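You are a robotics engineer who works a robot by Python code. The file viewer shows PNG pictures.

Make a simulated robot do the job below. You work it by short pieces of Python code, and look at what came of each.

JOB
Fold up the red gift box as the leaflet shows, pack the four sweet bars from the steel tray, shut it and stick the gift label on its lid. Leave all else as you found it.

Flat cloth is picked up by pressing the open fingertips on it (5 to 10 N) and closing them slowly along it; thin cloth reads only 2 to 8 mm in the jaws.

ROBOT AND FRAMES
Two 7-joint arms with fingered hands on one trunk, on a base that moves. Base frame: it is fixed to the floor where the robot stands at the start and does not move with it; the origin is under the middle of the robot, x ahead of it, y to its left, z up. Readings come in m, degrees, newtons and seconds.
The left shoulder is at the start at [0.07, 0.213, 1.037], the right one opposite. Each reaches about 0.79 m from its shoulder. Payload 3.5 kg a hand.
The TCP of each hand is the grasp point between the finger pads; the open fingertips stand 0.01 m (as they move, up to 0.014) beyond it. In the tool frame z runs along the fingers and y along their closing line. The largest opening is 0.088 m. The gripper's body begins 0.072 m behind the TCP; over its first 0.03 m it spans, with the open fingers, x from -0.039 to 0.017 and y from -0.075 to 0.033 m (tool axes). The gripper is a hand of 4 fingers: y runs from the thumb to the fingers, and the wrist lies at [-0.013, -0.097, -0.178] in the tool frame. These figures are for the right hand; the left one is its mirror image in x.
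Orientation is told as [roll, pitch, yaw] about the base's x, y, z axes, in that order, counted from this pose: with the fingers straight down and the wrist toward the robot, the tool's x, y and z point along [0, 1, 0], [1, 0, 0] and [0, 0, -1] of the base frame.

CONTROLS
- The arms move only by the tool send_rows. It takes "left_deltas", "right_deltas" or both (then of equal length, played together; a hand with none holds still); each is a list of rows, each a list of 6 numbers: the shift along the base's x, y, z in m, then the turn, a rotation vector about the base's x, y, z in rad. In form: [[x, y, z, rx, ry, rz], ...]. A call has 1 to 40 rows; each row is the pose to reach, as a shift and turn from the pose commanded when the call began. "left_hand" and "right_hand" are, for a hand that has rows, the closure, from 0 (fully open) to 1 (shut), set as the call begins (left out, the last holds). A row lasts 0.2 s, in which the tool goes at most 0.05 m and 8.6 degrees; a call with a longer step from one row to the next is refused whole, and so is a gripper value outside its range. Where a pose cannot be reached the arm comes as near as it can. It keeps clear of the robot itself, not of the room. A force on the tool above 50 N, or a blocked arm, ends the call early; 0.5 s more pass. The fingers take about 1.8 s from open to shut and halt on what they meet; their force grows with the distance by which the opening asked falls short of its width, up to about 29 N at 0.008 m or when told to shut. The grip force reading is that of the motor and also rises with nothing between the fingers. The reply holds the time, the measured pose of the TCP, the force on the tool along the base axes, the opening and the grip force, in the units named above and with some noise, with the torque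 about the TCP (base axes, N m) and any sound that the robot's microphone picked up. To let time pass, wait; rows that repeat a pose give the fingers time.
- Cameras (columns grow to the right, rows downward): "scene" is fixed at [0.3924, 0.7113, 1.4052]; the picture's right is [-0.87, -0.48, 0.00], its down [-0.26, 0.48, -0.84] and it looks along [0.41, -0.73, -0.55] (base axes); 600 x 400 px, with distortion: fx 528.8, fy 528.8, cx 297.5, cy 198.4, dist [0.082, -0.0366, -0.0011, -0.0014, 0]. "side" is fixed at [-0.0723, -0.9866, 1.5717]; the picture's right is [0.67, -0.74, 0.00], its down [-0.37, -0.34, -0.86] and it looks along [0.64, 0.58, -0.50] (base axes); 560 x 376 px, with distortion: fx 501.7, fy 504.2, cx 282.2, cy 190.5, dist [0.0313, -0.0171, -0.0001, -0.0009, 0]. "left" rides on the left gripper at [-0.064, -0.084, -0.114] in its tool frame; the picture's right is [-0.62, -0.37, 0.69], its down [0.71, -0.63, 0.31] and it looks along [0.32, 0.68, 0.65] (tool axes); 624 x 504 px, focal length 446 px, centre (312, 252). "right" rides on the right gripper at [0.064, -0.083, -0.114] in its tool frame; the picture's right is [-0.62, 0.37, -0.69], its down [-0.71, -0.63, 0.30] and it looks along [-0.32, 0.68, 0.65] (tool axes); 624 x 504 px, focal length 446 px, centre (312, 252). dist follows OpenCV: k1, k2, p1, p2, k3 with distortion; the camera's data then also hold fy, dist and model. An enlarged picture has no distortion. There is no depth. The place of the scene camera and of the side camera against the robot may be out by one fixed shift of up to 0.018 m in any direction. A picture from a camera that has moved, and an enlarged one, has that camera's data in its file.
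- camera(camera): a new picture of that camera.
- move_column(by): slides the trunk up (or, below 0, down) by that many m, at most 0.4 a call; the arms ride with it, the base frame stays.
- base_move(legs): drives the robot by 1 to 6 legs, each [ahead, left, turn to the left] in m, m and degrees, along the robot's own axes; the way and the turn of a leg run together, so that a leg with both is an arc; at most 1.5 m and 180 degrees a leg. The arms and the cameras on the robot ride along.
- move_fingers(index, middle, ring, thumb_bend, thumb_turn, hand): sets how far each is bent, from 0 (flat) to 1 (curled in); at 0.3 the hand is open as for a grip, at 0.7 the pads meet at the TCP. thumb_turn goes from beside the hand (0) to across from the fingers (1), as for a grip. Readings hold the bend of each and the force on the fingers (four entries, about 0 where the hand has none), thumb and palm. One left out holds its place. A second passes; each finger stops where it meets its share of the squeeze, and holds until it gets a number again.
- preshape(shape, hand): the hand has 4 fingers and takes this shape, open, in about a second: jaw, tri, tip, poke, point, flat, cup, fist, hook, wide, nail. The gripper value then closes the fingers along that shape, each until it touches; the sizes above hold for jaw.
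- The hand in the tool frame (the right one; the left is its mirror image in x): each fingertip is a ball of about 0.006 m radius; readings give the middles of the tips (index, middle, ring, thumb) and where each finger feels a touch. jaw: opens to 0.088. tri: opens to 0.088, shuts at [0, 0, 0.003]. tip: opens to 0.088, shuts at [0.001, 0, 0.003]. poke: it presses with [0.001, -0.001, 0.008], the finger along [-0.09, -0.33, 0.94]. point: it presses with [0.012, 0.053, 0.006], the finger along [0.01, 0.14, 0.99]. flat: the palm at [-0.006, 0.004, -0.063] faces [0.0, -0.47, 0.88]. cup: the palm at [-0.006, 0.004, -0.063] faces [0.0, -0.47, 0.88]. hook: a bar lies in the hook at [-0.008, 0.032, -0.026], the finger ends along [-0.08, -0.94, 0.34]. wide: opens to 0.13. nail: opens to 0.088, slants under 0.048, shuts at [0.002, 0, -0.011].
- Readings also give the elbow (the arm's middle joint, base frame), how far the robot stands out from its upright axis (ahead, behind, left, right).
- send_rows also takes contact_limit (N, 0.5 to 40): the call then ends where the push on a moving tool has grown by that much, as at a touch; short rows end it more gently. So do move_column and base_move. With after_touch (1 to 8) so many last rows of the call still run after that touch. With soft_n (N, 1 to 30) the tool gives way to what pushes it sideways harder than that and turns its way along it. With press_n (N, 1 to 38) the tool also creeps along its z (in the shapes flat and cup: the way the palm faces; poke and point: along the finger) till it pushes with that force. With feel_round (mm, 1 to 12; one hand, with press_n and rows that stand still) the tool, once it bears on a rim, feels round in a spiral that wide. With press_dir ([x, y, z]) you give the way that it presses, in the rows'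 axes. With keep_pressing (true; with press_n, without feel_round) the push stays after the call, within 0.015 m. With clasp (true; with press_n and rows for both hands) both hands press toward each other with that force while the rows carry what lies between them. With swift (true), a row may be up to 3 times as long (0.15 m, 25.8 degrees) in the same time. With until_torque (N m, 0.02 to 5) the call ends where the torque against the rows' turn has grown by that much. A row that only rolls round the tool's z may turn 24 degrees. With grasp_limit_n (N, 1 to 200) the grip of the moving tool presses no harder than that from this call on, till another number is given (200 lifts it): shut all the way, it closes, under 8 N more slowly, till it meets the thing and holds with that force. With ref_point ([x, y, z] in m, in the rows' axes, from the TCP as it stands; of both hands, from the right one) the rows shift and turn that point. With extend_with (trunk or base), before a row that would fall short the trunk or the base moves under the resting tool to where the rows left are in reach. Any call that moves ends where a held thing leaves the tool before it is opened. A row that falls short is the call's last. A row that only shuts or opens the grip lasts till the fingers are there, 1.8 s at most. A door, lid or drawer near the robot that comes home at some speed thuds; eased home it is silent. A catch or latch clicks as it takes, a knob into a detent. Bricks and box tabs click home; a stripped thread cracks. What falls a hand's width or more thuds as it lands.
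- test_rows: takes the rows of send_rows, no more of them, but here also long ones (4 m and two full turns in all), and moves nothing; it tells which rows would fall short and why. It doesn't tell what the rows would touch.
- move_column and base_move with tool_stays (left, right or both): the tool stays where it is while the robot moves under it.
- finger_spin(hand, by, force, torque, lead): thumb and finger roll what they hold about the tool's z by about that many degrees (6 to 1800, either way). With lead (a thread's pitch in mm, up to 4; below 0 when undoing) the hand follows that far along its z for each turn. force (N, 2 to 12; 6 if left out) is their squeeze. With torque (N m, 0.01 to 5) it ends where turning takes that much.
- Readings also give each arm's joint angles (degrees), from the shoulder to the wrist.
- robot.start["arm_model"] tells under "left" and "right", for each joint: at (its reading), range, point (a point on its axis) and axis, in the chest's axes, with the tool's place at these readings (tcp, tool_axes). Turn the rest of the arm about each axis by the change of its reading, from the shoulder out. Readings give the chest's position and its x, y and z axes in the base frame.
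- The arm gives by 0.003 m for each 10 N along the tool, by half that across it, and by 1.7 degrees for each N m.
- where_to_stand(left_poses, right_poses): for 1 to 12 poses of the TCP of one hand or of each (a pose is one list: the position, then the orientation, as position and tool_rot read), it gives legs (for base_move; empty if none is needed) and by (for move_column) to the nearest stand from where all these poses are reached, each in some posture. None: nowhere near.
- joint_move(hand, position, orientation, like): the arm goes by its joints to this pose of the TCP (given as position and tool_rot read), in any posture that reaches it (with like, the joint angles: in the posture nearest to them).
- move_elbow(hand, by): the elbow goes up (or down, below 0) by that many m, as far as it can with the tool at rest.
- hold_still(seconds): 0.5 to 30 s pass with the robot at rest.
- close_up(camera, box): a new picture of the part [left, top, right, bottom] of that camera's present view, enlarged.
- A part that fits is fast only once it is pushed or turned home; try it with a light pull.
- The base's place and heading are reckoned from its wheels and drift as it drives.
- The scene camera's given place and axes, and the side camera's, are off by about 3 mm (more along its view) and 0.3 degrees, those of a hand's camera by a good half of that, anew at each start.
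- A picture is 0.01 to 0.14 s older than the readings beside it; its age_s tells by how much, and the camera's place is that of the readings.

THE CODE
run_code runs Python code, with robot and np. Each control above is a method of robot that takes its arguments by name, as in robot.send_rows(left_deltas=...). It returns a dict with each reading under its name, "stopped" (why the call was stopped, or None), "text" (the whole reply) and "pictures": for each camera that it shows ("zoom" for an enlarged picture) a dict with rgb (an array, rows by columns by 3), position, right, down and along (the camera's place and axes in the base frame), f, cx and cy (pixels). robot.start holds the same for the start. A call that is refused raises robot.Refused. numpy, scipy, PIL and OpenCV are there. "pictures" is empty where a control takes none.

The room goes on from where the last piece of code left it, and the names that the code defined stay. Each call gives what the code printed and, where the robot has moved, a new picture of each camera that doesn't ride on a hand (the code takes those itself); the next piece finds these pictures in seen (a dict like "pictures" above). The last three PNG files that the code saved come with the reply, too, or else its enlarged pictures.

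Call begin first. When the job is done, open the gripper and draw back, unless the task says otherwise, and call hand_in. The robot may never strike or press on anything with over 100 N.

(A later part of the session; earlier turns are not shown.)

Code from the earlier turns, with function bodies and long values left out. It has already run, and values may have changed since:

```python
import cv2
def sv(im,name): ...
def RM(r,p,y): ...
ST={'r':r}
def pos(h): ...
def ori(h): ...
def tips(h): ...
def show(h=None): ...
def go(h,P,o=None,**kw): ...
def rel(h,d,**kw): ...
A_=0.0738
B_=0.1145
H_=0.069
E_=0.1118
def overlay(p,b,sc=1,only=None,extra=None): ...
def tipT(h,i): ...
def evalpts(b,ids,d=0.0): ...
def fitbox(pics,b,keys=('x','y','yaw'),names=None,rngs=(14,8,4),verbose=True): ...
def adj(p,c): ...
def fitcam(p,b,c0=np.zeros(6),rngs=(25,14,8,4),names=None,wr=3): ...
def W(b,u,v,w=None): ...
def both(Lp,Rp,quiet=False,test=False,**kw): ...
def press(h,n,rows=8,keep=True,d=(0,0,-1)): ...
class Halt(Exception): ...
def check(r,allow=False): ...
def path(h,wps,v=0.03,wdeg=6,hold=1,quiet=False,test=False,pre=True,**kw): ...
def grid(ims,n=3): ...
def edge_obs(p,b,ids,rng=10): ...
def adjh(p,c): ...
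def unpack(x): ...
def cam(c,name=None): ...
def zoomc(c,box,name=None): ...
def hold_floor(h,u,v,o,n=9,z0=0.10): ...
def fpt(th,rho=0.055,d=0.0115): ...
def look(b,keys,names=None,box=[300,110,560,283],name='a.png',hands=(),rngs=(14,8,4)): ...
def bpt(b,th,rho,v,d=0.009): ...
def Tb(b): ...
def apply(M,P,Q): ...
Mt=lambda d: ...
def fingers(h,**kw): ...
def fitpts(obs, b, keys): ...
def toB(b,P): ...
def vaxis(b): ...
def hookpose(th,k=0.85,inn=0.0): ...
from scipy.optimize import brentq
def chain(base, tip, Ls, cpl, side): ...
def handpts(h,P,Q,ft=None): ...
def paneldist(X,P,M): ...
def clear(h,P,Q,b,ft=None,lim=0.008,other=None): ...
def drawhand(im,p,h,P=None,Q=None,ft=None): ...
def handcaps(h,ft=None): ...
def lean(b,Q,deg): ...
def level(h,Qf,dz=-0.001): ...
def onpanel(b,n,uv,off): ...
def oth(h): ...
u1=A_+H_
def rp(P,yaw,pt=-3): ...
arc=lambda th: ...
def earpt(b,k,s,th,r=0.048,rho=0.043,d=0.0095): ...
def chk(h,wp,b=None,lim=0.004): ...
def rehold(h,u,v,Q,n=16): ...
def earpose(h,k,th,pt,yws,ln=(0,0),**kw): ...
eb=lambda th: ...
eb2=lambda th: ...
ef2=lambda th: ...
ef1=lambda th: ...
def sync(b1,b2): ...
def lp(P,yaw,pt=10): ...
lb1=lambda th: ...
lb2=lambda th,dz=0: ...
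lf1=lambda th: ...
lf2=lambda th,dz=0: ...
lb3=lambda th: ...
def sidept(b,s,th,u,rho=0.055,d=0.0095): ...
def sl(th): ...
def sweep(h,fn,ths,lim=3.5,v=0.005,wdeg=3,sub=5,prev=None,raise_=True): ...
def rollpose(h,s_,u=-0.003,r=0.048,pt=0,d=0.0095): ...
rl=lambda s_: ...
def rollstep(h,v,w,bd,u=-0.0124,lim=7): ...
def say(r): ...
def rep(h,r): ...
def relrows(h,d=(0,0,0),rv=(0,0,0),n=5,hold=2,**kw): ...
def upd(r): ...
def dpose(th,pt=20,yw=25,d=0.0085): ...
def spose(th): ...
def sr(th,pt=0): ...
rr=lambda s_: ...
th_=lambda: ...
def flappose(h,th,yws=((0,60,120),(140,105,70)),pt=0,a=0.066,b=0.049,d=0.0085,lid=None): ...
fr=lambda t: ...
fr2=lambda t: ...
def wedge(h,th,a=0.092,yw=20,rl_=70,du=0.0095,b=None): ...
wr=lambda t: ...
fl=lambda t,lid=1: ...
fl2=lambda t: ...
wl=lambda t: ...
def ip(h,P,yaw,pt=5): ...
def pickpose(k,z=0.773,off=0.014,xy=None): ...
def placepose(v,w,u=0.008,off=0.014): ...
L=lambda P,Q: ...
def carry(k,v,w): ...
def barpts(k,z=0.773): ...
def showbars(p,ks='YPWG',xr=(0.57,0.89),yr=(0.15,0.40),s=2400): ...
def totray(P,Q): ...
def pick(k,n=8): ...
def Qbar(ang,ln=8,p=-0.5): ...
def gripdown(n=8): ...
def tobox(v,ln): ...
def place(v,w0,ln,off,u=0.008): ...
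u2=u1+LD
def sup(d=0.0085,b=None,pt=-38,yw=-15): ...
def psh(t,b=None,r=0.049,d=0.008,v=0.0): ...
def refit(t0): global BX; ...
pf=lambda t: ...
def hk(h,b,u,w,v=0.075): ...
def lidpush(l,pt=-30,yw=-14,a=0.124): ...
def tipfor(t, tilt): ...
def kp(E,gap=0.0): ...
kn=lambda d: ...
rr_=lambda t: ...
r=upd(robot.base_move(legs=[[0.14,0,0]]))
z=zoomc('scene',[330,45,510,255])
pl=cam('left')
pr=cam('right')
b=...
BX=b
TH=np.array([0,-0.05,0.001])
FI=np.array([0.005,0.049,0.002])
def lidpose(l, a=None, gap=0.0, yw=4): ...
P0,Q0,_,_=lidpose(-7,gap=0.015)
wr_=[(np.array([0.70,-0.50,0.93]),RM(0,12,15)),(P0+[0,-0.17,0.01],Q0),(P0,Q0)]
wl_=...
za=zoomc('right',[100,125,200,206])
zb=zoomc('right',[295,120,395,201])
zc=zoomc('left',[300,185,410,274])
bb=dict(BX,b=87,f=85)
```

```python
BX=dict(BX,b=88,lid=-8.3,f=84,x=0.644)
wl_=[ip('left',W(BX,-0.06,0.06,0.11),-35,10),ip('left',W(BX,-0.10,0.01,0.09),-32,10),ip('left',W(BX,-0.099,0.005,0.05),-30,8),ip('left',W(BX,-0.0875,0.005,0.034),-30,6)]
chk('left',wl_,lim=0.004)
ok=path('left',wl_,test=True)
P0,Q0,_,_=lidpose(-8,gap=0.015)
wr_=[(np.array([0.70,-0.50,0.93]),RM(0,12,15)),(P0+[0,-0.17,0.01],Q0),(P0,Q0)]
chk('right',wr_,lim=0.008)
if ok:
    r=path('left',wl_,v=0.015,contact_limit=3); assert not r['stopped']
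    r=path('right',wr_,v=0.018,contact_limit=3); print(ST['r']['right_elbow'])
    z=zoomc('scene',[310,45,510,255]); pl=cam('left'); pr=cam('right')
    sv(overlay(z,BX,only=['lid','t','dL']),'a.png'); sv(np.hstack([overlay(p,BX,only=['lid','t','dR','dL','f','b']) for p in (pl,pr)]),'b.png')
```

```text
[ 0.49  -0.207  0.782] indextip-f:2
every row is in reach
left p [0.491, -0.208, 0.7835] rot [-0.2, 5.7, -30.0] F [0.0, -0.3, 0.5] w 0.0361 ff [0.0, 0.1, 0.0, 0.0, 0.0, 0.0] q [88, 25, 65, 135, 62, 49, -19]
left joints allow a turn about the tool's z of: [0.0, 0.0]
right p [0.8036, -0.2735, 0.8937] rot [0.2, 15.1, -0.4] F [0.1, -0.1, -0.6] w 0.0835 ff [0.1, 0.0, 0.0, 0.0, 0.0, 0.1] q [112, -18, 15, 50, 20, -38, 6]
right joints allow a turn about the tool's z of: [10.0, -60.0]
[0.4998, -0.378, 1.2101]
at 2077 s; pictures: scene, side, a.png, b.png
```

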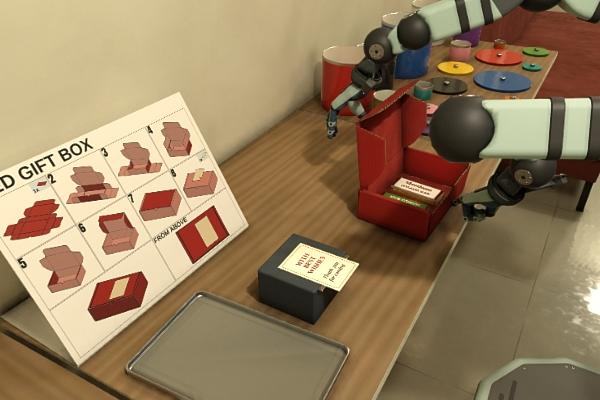

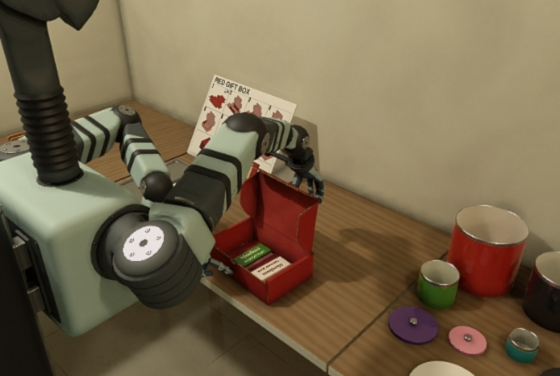

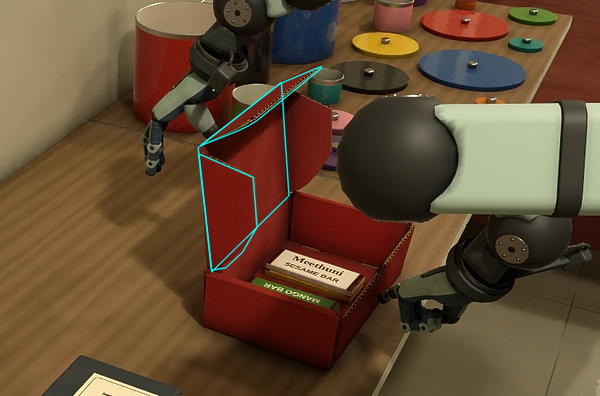

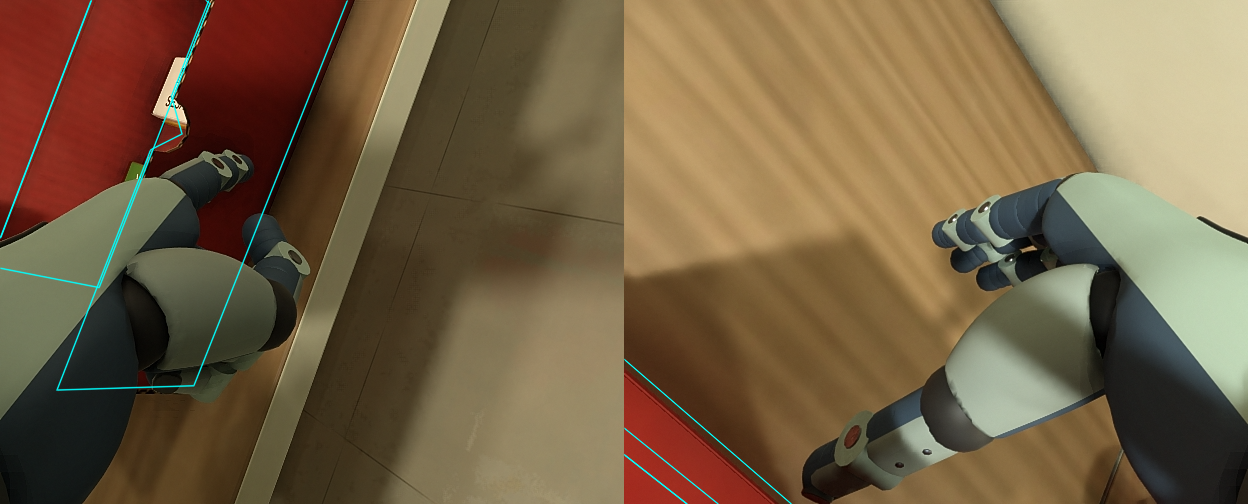

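```python
import inspect
show()
z=zoomc('scene',[330,45,510,255]); s=zoomc('side',[190,140,350,300])
sv(overlay(z,BX,only=['lid','t','f','oL','oR','dL','dR']),'a.png'); sv(overlay(s,BX,only=['lid','t','f','oL','oR','dL','dR']),'b.png')
sv(np.hstack([cam('left')['rgb'],cam('right')['rgb']]),'c.png')
```

```text
left p [0.4918, -0.2085, 0.7831] rot [-0.2, 5.7, -30.0] F [-0.4, 0.0, -0.6] w 0.0361 ff [0.0, 0.0, 0.1, 0.0, 0.1, 0.1] q [88, 25, 65, 135, 62, 49, -18]
right p [0.8036, -0.2735, 0.8937] rot [0.2, 15.1, -0.4] F [0.1, -0.1, -0.6] w 0.0835 ff [0.1, 0.0, 0.0, 0.0, 0.0, 0.1] q [112, -18, 15, 50, 20, -38, 6]
right joints allow a turn about the tool's z of: [10.0, -60.0]
at 2077 s; pictures: a.png, b.png, c.png
```

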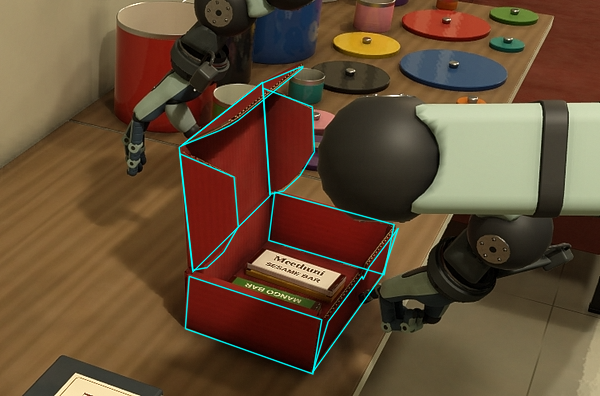

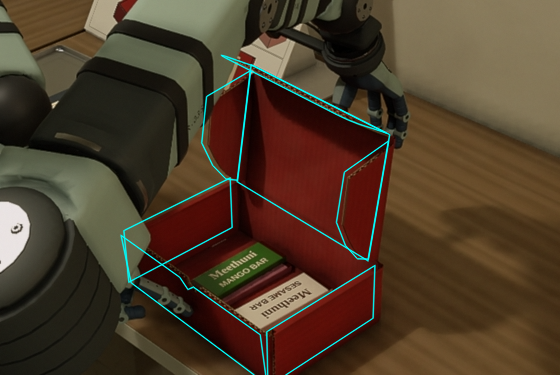

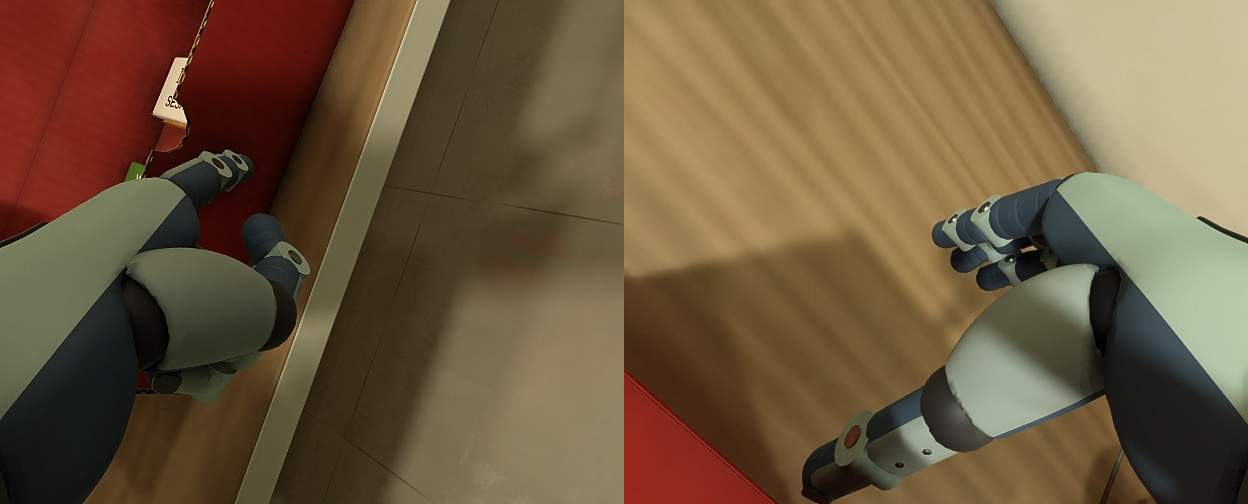

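```python
P,Q,bb,a=lidpose(-8)
r=path('right',[(P,Q)],v=0.005,pre=False,contact_limit=3,quiet=True); show('right')
th=sweep('right',lambda l:lidpose(l)[:2],[-3,2,7,12,17],prev=-8)
show()
BX['lid']=th
z=zoomc('scene',[330,45,510,255]); s=zoomc('side',[190,140,350,300])
sv(overlay(z,BX,only=['lid','t','f','oL','oR','dL','dR']),'a.png'); sv(s['rgb'],'b.png')
sv(np.hstack([overlay(cam('left'),BX),cam('right')['rgb']]),'c.png')
```

```text
right p [0.7894, -0.2749, 0.8946] rot [0.2, 15.0, -0.4] F [0.8, 0.5, -0.3] w 0.0832 ff [0.0, 0.0, 0.0, 0.0, 0.5, 0.0] q [116, -17, 17, 58, 20, -34, 7]
right joints allow a turn about the tool's z of: [10.0, -70.0]
-3:0.8 2:1.2 7:1.4 12:1.0 17:1.7
left p [0.4892, -0.2069, 0.7827] rot [-0.1, 5.7, -30.2] F [-3.2, 0.1, -1.4] w 0.0361 ff [2.7, 0.0, 0.1, 0.0, 0.0, 0.0] q [88, 25, 65, 135, 62, 49, -18]
right p [0.7536, -0.2702, 0.8875] rot [0.4, 27.3, -0.4] F [1.9, -0.9, 1.1] w 0.0797 ff [0.0, 0.0, 0.0, 0.0, 1.7, 0.0] q [114, -17, 18, 54, 20, -48, 6]
right joints allow a turn about the tool's z of: [10.0, -60.0]
at 2084 s; pictures: scene, side, a.png, b.png, c.png
```

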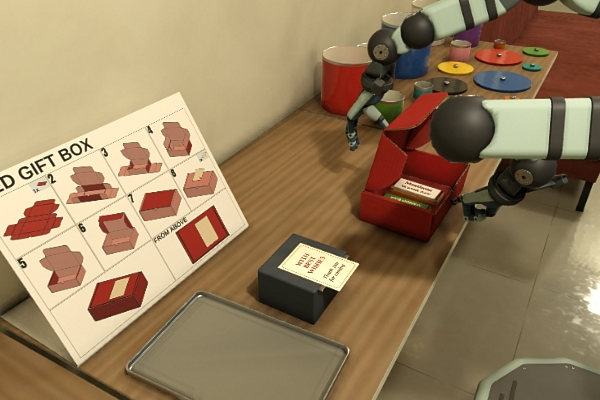

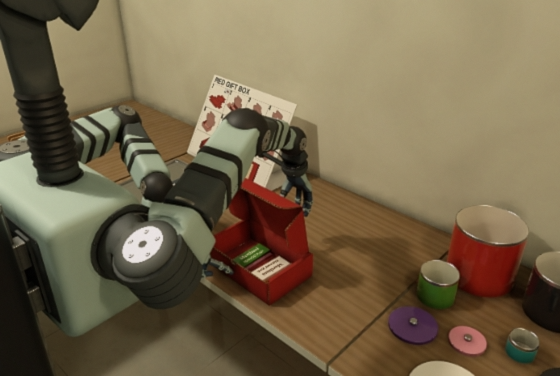

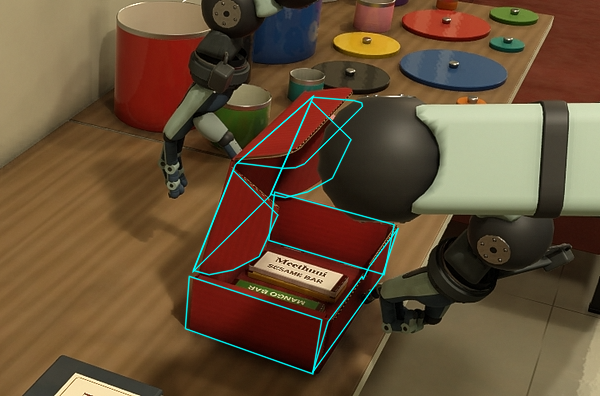

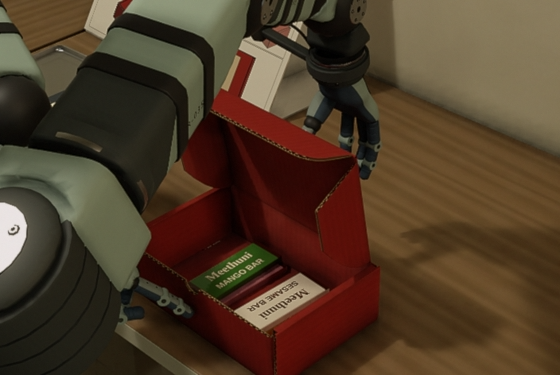

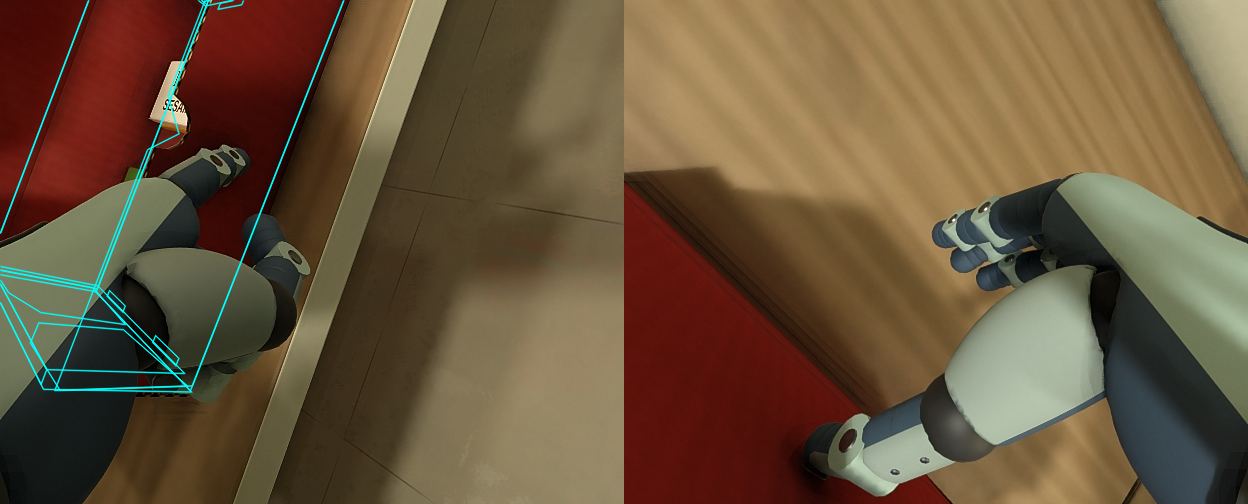

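```python
z=zoomc('scene',[360,115,460,215]); s=zoomc('side',[230,185,330,285])
sv(np.hstack([z['rgb'],cv2.resize(s['rgb'],(z['rgb'].shape[0],z['rgb'].shape[0]))]),'a.png')
print(z['rgb'].shape,s['rgb'].shape)
```

```text
(396, 600, 3) (375, 560, 3)
at 2086 s; pictures: a.png
```

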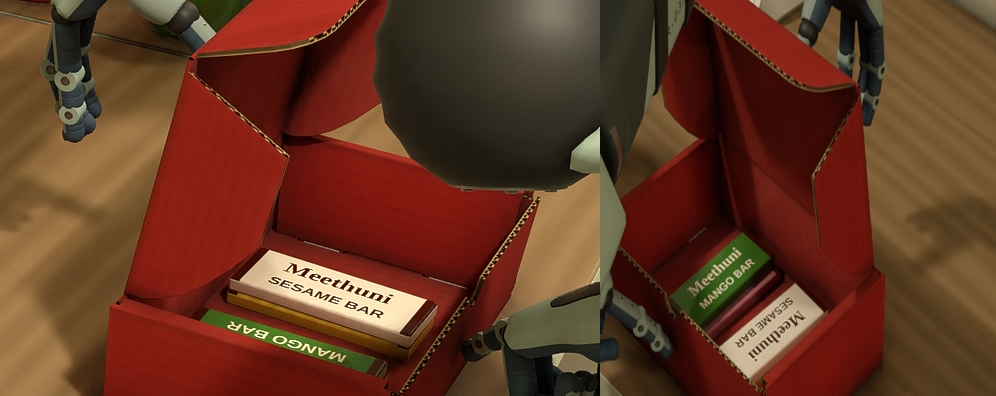

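```python
th=sweep('right',lambda l:lidpose(l)[:2],[21,25,29,33],prev=17)
show()
BX['lid']=th
z=zoomc('scene',[345,105,480,195]); s=zoomc('side',[215,190,350,280])
sv(z['rgb'],'a.png'); sv(s['rgb'],'b.png')
```

```text
21:2.1 25:2.5 29:2.8 33:3.1
left p [0.4893, -0.2066, 0.7826] rot [-0.2, 5.8, -30.1] F [-2.1, 1.9, -1.0] w 0.0344 ff [3.0, 0.1, 0.0, 0.1, 0.0, 0.1] q [88, 25, 65, 135, 62, 49, -18]
right p [0.7269, -0.2685, 0.8761] rot [0.1, 35.0, -0.4] F [3.1, 1.1, 0.8] w 0.0763 ff [0.0, 0.1, 0.0, 0.0, 3.1, 0.0] q [112, -17, 18, 52, 20, -55, 6]
right joints allow a turn about the tool's z of: [10.0, -60.0]
at 2093 s; pictures: scene, side, a.png, b.png
```

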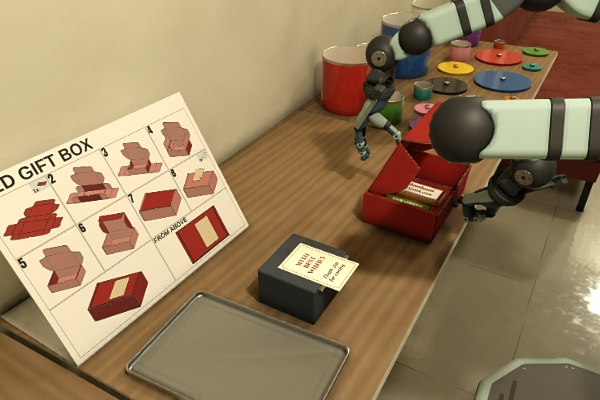

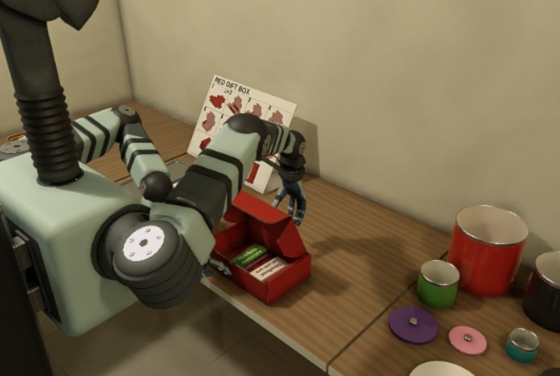

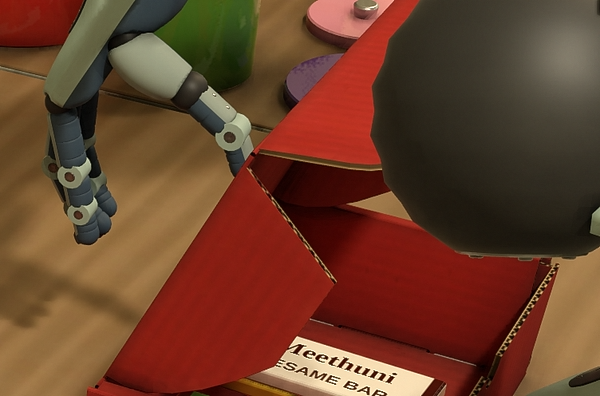

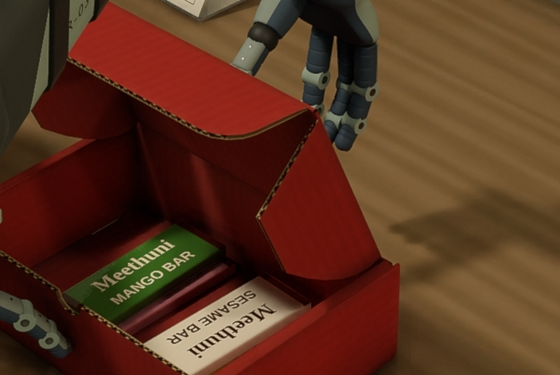

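```python
z=zoomc('scene',[345,135,480,240]); s=zoomc('side',[265,235,335,285]); z2=zoomc('scene',[355,175,415,215]); s2=zoomc('side',[205,200,275,250])
b2=fitbox([z],BX,('x','y','yaw','lid','dL','b'),names=['lid','oL','dL','f','oR','b'])
sv(overlay(z,b2,only=['lid','t','f','oL','oR','dL','dR','sL','sR','b']),'a.png'); sv(np.hstack([s['rgb'],s2['rgb']]),'b.png'); sv(z2['rgb'],'c.png')
```

```text
fit {'x': 0.6428, 'y': -0.2624, 'yaw': -2.563, 'lid': 29.244, 'dL': 88.7955, 'b': 88.1719} n [72] med 0.46
at 2095 s; pictures: a.png, b.png, c.png
```

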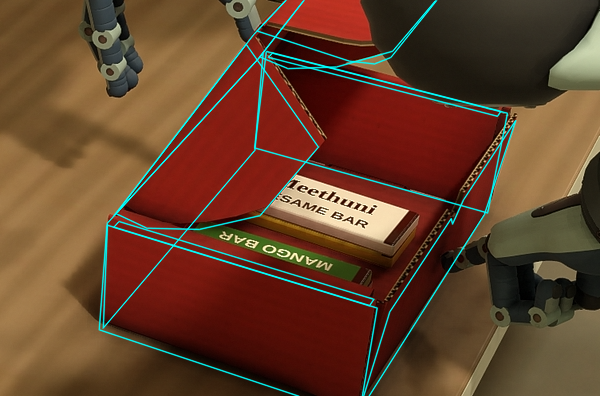

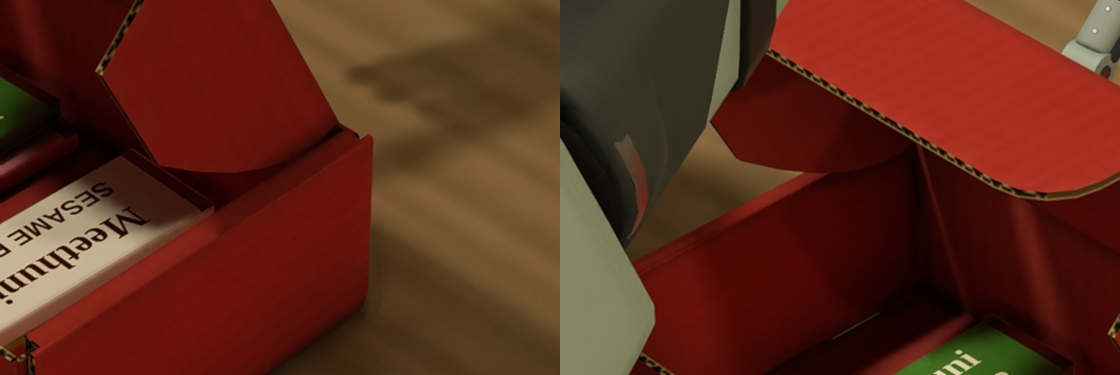

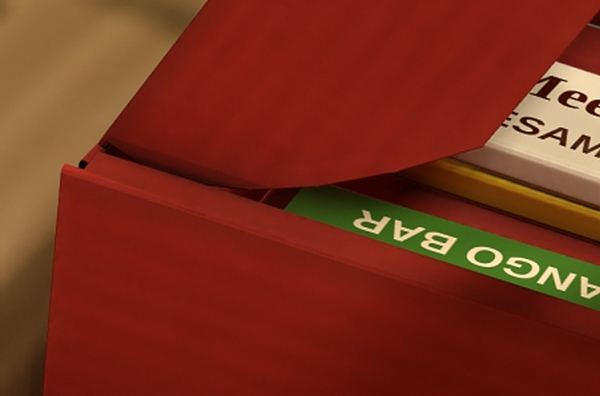

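```python
th=sweep('right',lambda l:lidpose(l)[:2],[36,39,42,45],prev=33,lim=4.5,raise_=False)
show()
BX['lid']=th
z=zoomc('scene',[345,135,480,240]); s=zoomc('side',[265,235,335,285]); z2=zoomc('scene',[355,175,415,215]); s2=zoomc('side',[205,200,275,250])
sv(z['rgb'],'a.png'); sv(np.hstack([s['rgb'],s2['rgb']]),'b.png'); sv(z2['rgb'],'c.png')
```

```text
36:2.4 39:2.6 42:2.0 45:2.7
left p [0.4912, -0.2081, 0.7836] rot [-0.2, 5.7, -30.1] F [-1.0, -0.1, 0.4] w 0.0323 ff [0.9, 0.0, 0.0, 0.0, 0.0, 0.0] q [88, 25, 65, 135, 62, 49, -18]
right p [0.7113, -0.2684, 0.864] rot [0.1, 40.8, -0.3] F [2.6, -0.1, 2.2] w 0.0772 ff [0.0, 0.0, 0.1, 0.0, 2.7, 0.0] q [108, -17, 17, 49, 19, -61, 6]
right joints allow a turn about the tool's z of: [10.0, -60.0]
at 2102 s; pictures: scene, side, a.png, b.png, c.png
```

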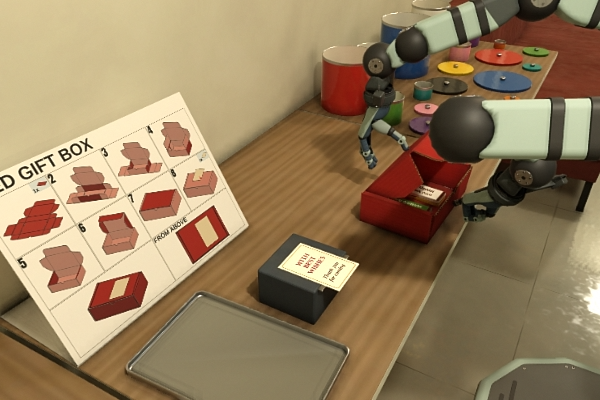

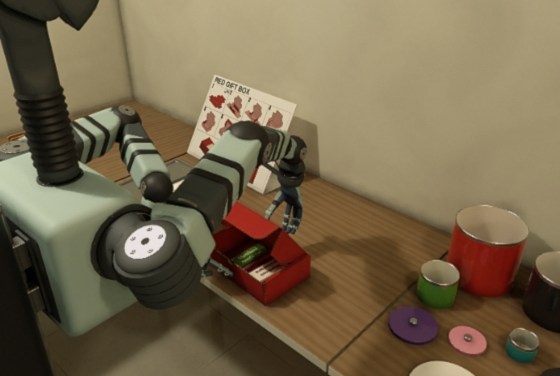

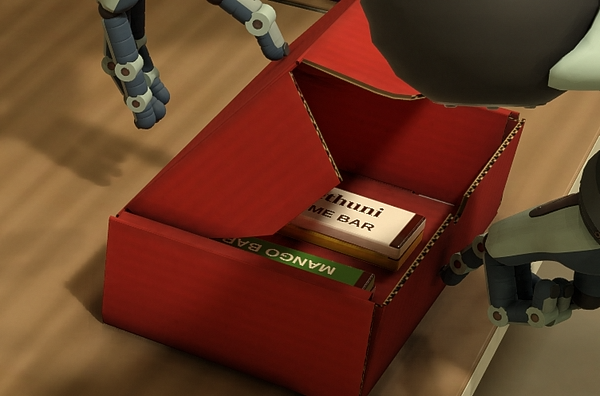

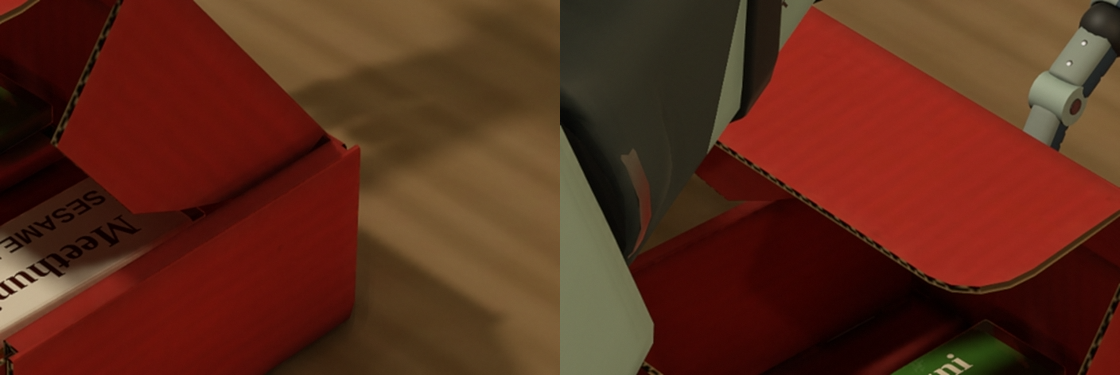

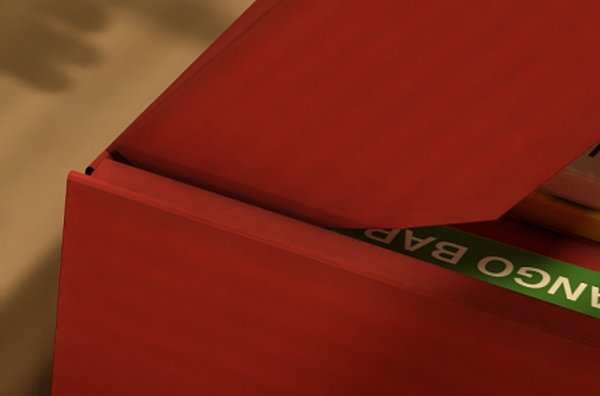

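```python
z=zoomc('scene',[340,120,490,250]); pl=cam('left'); s=zoomc('side',[195,190,345,310])
b2=fitbox([z],dict(BX,y=-0.264),('x','y','yaw','lid'),names=['lid','oL','f','oR','dL'])
b3=fitbox([pl],dict(b2),('x','y','yaw','f'),names=['f','oR','oL'])
b4=fitbox([s],dict(b2),('x','y','yaw','lid'),names=['f','oR','lid','dR'])
on=['lid','t','f','oL','oR','dL','dR','sL','sR','b']
sv(overlay(z,b2,only=on),'a.png'); sv(np.hstack([overlay(pl,b2,only=on),overlay(pl,b3,only=on)]),'b.png'); sv(overlay(s,b4,only=on),'c.png')
```

```text
fit {'x': 0.6415, 'y': -0.2604, 'yaw': -6.7187, 'lid': 38.3392} n [69] med 0.45
fit {'x': 0.6822, 'y': -0.2308, 'yaw': 17.5524, 'f': 84.0} n [4] med 0.07
fit {'x': 0.6423, 'y': -0.2728, 'yaw': -7.4807, 'lid': 41.2504} n [77] med 0.68
at 2104 s; pictures: a.png, b.png, c.png
```

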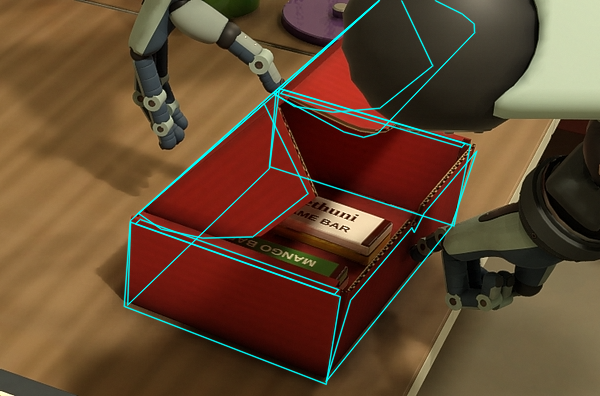

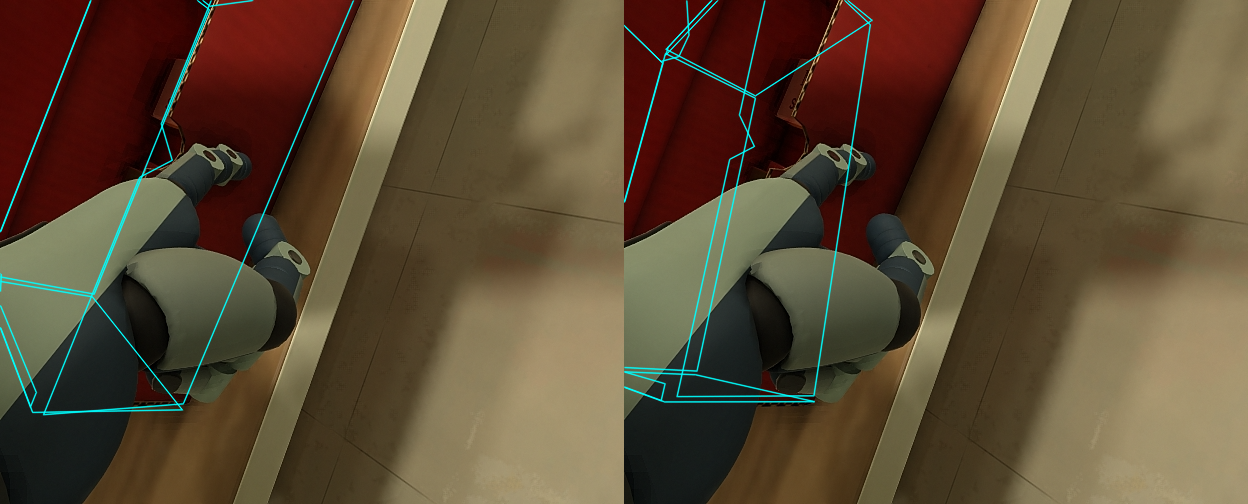

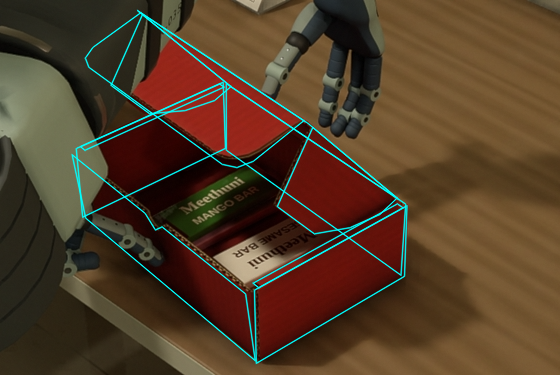

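```python
zl=zoomc('left',[100,0,400,240])
bb=dict(BX,x=0.642,y=-0.267,yaw=-7,lid=40)
sv(overlay(zl,bb,only=['f']),'a.png'); print(zl['rgb'].shape)
print(tips('left'),toB(bb,tips('left')[0]),toB(bb,tips('right')[3]),toB(bb,tips('right')[0]))
```

```text
(504, 624, 3)
[[ 0.556  -0.2487  0.7908]
 [ 0.4943 -0.2002  0.8315]
 [ 0.4996 -0.1883  0.8373]
 [ 0.5148 -0.2324  0.8087]] [-0.0876  0.0077  0.0308] [0.0335 0.0049 0.1338] [0.1037 0.016  0.0702]
at 2106 s; pictures: a.png
```

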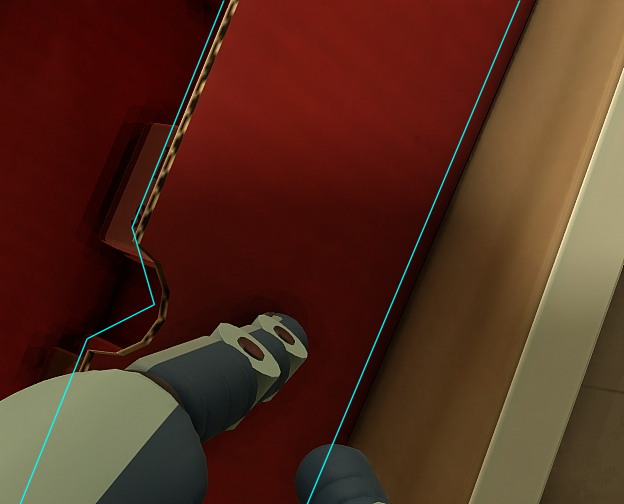

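```python
BX.update(x=0.640,y=-0.265,yaw=-7.0)
for l in [45,50,55,58,62]:
    P,Q,bb,a=lidpose(l,yw=6)
    print(l,np.round(P,4),round(a,3),'|',clear('left',pos('left'),ori('left'),bb,lim=0.015),'|',clear('right',P,Q,bb,lim=0.006), np.round(toB(bb,onpanel(bb,'t',(u2+0.0635,0),0)),4))
print(pos('right'))
```

```text
45 [ 0.7072 -0.2662  0.8621] 0.078 | indextip-f:0 index-f:4 | thumbtip-lid:-1 [-0.0817  0.      0.1555]
50 [ 0.7012 -0.2655  0.8568] 0.078 | indextip-f:0 index-f:4 | thumbtip-lid:-2 [-0.0884  0.      0.1414]
55 [ 0.696  -0.2649  0.8515] 0.078 | indextip-f:0 index-f:4 | thumbtip-lid:-2 indextip-b:4 middletip-b:5 [-0.0938  0.      0.1268]
58 [ 0.6931 -0.2646  0.8482] 0.078 | indextip-f:0 index-f:4 | thumbtip-lid:-2 indextip-b:1 middletip-b:2 [-0.0965 -0.      0.1178]
62 [ 0.6912 -0.2644  0.8425] 0.076 | indextip-f:0 index-f:4 | thumbtip-lid:-3 indextip-b:-1 middletip-b:-1 ringtip-b:5 [-0.0993  0.      0.1056]
[ 0.7113 -0.2684  0.864 ]
at 2106 s; pictures: none, as the robot has not moved
```

```python
LP=lambda l:lidpose(l,yw=6)[:2]
th=sweep('right',LP,[45,48,51,54,57],lim=4.5,raise_=False)
show(); print(ST['r']['right_finger forces'])
BX['lid']=th
z=zoomc('scene',[340,120,490,250]); pl=cam('left'); s=zoomc('side',[195,190,345,310])
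on=['lid','t','f','oL','oR','dL','dR','b']
sv(overlay(z,BX,only=on),'a.png'); sv(overlay(pl,BX,only=on),'b.png'); sv(s['rgb'],'c.png')
```

```text
45:2.1 48:1.9 51:2.4 54:2.0 57:2.0
left p [0.4905, -0.2074, 0.7817] rot [-0.2, 5.7, -30.0] F [0.7, 0.6, 0.1] w 0.0359 ff [0.1, 0.0, 0.0, 0.1, 0.0, 0.1] q [88, 25, 65, 135, 62, 49, -18]
right p [0.6938, -0.2651, 0.849] rot [0.2, 43.2, -1.1] F [1.4, -0.8, 0.9] w 0.0778 ff [0.0, 0.1, 0.1, 0.1, 2.0, 0.0] q [108, -17, 18, 52, 20, -60, 7]
right joints allow a turn about the tool's z of: [10.0, -70.0]
[0.0, 0.1, 0.1, 0.1, 2.0, 0.0]
at 2113 s; pictures: scene, side, a.png, b.png, c.png
```

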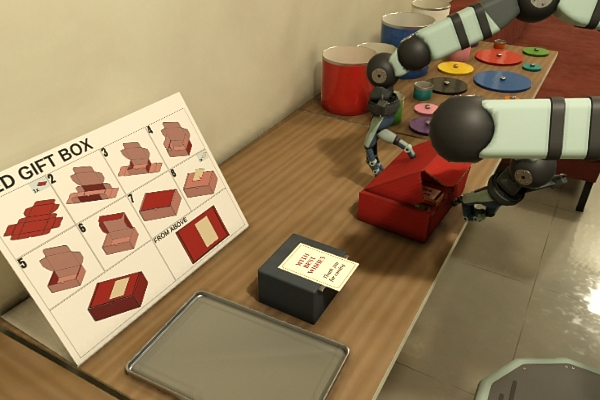

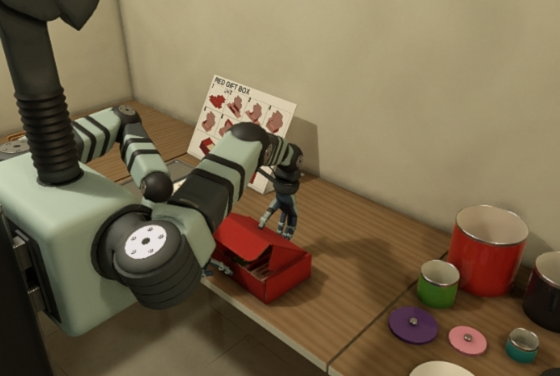

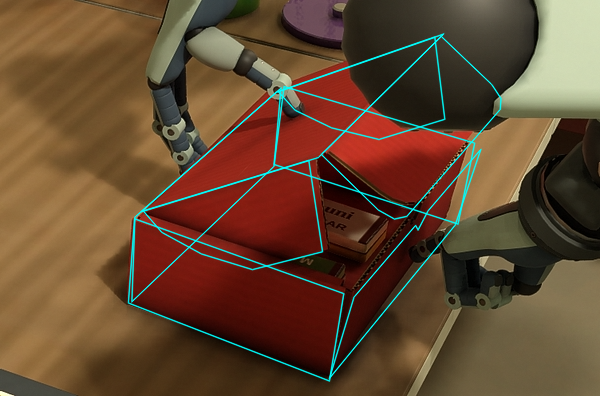

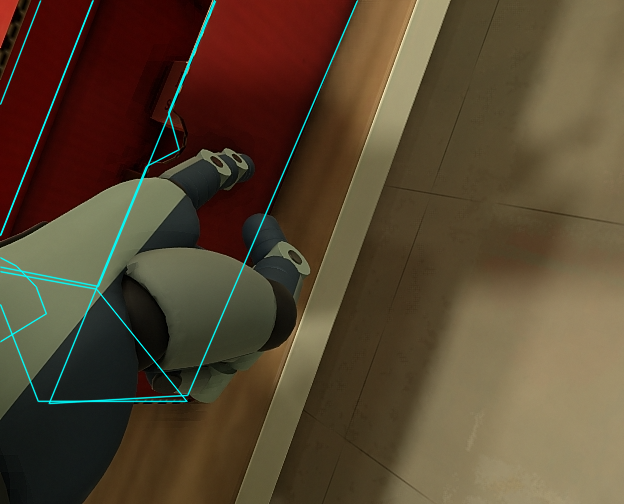

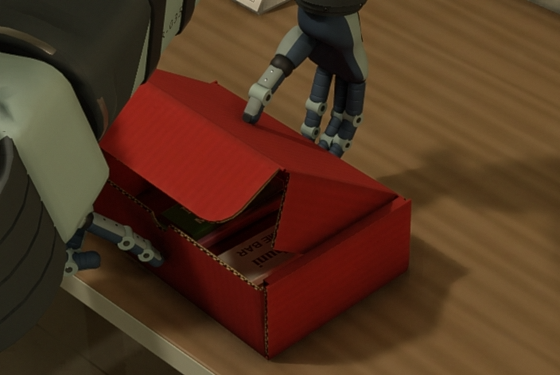

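```python
def tk(l,t,r=0.042,gap=0.0,yaw=-28,pt=0,v=0.0):
    bb=dict(BX,lid=l,t=t)
    return ip('left',onpanel(bb,'t',(u2+r,v),-0.0075-gap),BX['yaw']+yaw,pt)
print(tipT('left',0))
for yw,pt in [(-23,3),(-30,0),(-38,0),(-30,8),(-40,8),(-48,4)]:
    wp=[ip('left',W(BX,-0.105,0.005,0.05),BX['yaw']+yw,pt),ip('left',W(BX,-0.118,0.003,0.085),BX['yaw']+yw,pt),ip('left',W(BX,-0.118,0,0.12),BX['yaw']+yw,pt),tk(64,67,gap=0.008,yaw=yw,pt=pt),tk(64,85,yaw=yw,pt=pt),tk(64,100,yaw=yw,pt=pt),tk(74,100,r=0.035,yaw=yw,pt=pt)]
    print(yw,pt,end=' '); path('left',wp,test=True,v=0.01)
```

```text
[-0.0093  0.082  -0.0205]
-23 3 left hand would fall short: row 5, 6, 7, 8, 9, 10, 11, 12, 13, 14, 15, 16 (row 5: joint 4, 5 at its end (1 is at the shoulder); short by 0.011 m and 0.0 degrees; another posture of the arm reaches the last pose; with extend_with the robot looks for a place from which the rows are in reach)
-30 0 left hand would fall short: row 5, 6, 7, 8, 9, 10, 11, 12, 13, 14, 15, 16 (row 5: joint 4 at its end (1 is at the shoulder); short by 0.008 m and 0.0 degrees; another posture of the arm reaches the last pose; with extend_with the robot looks for a place from which the rows are in reach)
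-38 0 left hand would fall short: row 6, 7, 8, 9, 10, 11, 12, 13, 14, 15 (row 6: joint 4 at its end (1 is at the shoulder); short by 0.006 m and 0.0 degrees; another posture of the arm reaches the last pose; with extend_with the robot looks for a place from which the rows are in reach)
-30 8 left hand would fall short: row 7, 8, 9, 10, 11, 12, 13, 14, 15 (row 7: joint 4 at its end (1 is at the shoulder); short by 0.009 m and 0.0 degrees; another posture of the arm reaches the last pose; with extend_with the robot looks for a place from which the rows are in reach)
-40 8 left hand would fall short: row 9, 10, 11, 12, 13 (row 9: joint 4 at its end (1 is at the shoulder); short by 0.01 m and 0.0 degrees; another posture of the arm reaches the last pose; with extend_with the robot looks for a place from which the rows are in reach)
-48 4 left hand would fall short: row 12, 13 (row 12: joint 4 at its end (1 is at the shoulder); short by 0.007 m and 0.0 degrees; another posture of the arm reaches the last pose; with extend_with the robot looks for a place from which the rows are in reach)
at 2116 s; pictures: scene, side
```

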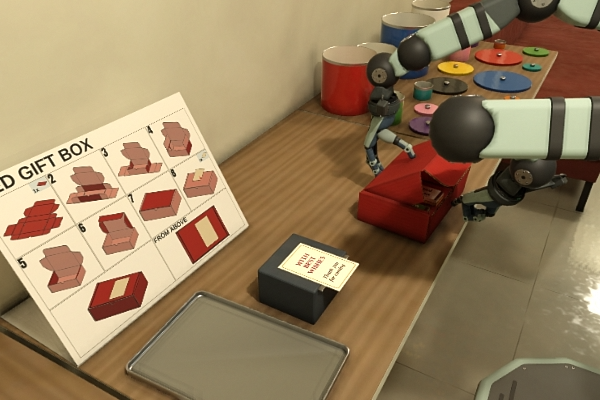

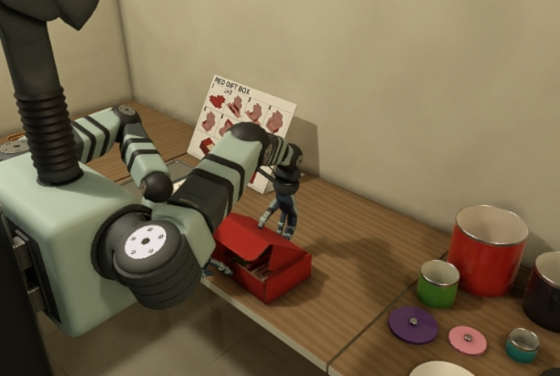

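```python
rel('left',[-0.006,0,0],v=0.004)
r=upd(robot.move_column(by=0.035,tool_stays='both')); show()
for yw,pt in [(-23,3),(-30,0),(-38,0),(-40,8)]:
    wp=[ip('left',W(BX,-0.105,0.005,0.05),BX['yaw']+yw,pt),ip('left',W(BX,-0.118,0.003,0.085),BX['yaw']+yw,pt),ip('left',W(BX,-0.118,0,0.12),BX['yaw']+yw,pt),tk(64,67,gap=0.008,yaw=yw,pt=pt),tk(64,85,yaw=yw,pt=pt),tk(64,100,yaw=yw,pt=pt),tk(74,100,r=0.035,yaw=yw,pt=pt)]
    print(yw,pt,end=' '); path('left',wp,test=True,v=0.01)
path('right',[LP(l) for l in range(58,95,3)],test=True,v=0.01)
```

```text
left p [0.4839, -0.2085, 0.7839] rot [-0.2, 5.7, -30.0] F [0.4, -0.6, -0.3] w 0.0359 ff [0.1, 0.1, 0.0, 0.0, 0.0, 0.0] q [89, 24, 64, 136, 64, 50, -15]
left joints allow a turn about the tool's z of: [0.0, 0.0]
left p [0.4836, -0.2088, 0.7836] rot [-0.2, 5.7, -30.0] F [-0.5, -0.2, 1.2] w 0.0359 ff [0.1, 0.1, 0.0, 0.0, 0.0, 0.0] q [83, 26, 62, 132, 55, 55, -27]
right p [0.6938, -0.2653, 0.8491] rot [0.1, 43.1, -1.1] F [0.7, -0.3, 2.1] w 0.0777 ff [0.0, 0.0, 0.0, 0.0, 1.7, 0.1] q [103, -18, 17, 49, 20, -58, 7]
-23 3 left hand would fall short: row 8, 9, 10, 11, 12, 13, 14 (row 8: joint 4, 5 at its end (1 is at the shoulder); short by 0.01 m and 0.0 degrees; another posture of the arm reaches the last pose; with extend_with the robot looks for a place from which the rows are in reach)
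-30 0 left hand would fall short: row 8, 9, 10, 11, 12, 13, 14 (row 8: joint 4 at its end (1 is at the shoulder); short by 0.006 m and 0.0 degrees; another posture of the arm reaches the last pose; with extend_with the robot looks for a place from which the rows are in reach)
-38 0 left hand would fall short: row 10, 11, 12 (row 10: joint 4 at its end (1 is at the shoulder); short by 0.009 m and 0.0 degrees; another posture of the arm reaches the last pose; with extend_with the robot looks for a place from which the rows are in reach)
-40 8 every row is in reach
every row is in reach
at 2121 s; pictures: scene, side
```

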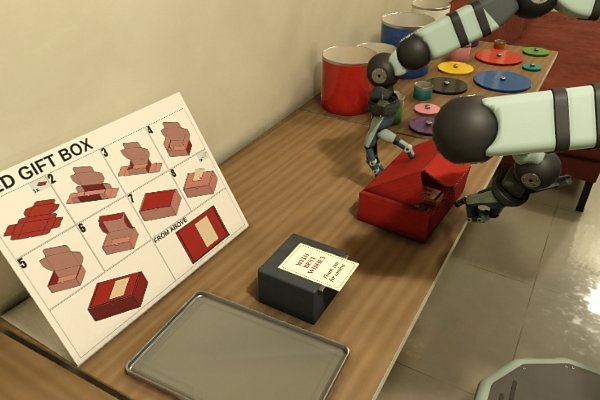

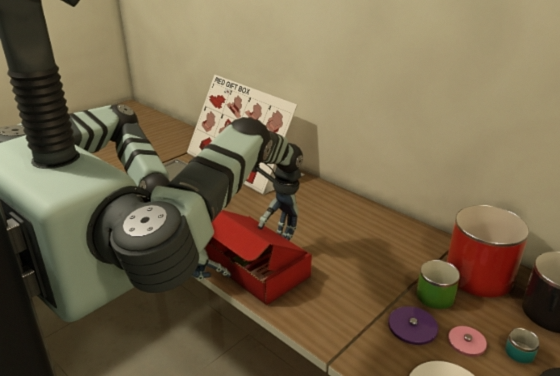

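```python
yw,pt=-40,8
wp=[ip('left',W(BX,-0.105,0.005,0.05),BX['yaw']+yw,pt),ip('left',W(BX,-0.118,0.003,0.085),BX['yaw']+yw,pt),ip('left',W(BX,-0.118,0,0.125),BX['yaw']+yw,pt)]
chk('left',wp,lim=0.008)
print('---')
for l,t,r_ in [(64,67,.042),(64,85,.042),(64,100,.042),(70,100,.04),(74,100,.035)]:
    P,Q=tk(l,t,r_,yaw=yw,pt=pt); bb=dict(BX,lid=l,t=t)
    print(l,t,clear('left',P,Q,bb,lim=0.012,other=oth('right')))
```

```text
[ 0.485 -0.199  0.789] indextip-f:6
---
64 67 indextip-t:-2 index-t:9
64 85 indextip-t:-2 index-t:8
64 100 indextip-t:-2 index-t:7
70 100 indextip-t:-2 index-t:7
74 100 indextip-t:-2 index-t:6 indextip-f:11
at 2121 s; pictures: none, as the robot has not moved
```

```python
path('left',wp,v=0.012,contact_limit=3); show('right')
z=zoomc('scene',[340,120,490,250]); pl=cam('left'); s=zoomc('side',[195,190,345,310])
on=['lid','t','f','oL','oR']
b2=fitbox([z,pl],BX,('x','y','yaw','lid','t'),names=['lid','t','f','oL'])
sv(overlay(z,b2,only=on),'a.png'); sv(np.hstack([overlay(pl,BX,only=on),overlay(pl,b2,only=on)]),'b.png'); sv(s['rgb'],'c.png')
```

```text
left hand would fall short: row 11, 12, 13 (row 11: joint 4 at its end (1 is at the shoulder); short by 0.006 m and 0.0 degrees; the last pose is in reach with the trunk moved by 0.05 m; with extend_with the robot looks for a place from which the rows are in reach)
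left fingertips at the last pose, as now bent (base frame): [[0.523, -0.25, 0.885], [0.48, -0.178, 0.924], [0.488, -0.168, 0.929], [0.489, -0.214, 0.899]]
Traceback (most recent call last):
  File "code242", line 1, in <module>
    path('left',wp,v=0.012,contact_limit=3); show('right')
    ~~~~^^^^^^^^^^^^^^^^^^^^^^^^^^^^^^^^^^^
  File "code23", line 14, in path
    if not ok: print(rr['text']); raise Halt('not reachable')
                                  ^^^^^^^^^^^^^^^^^^^^^^^^^^^
Halt: not reachable
at 2123 s; pictures: scene, side
```

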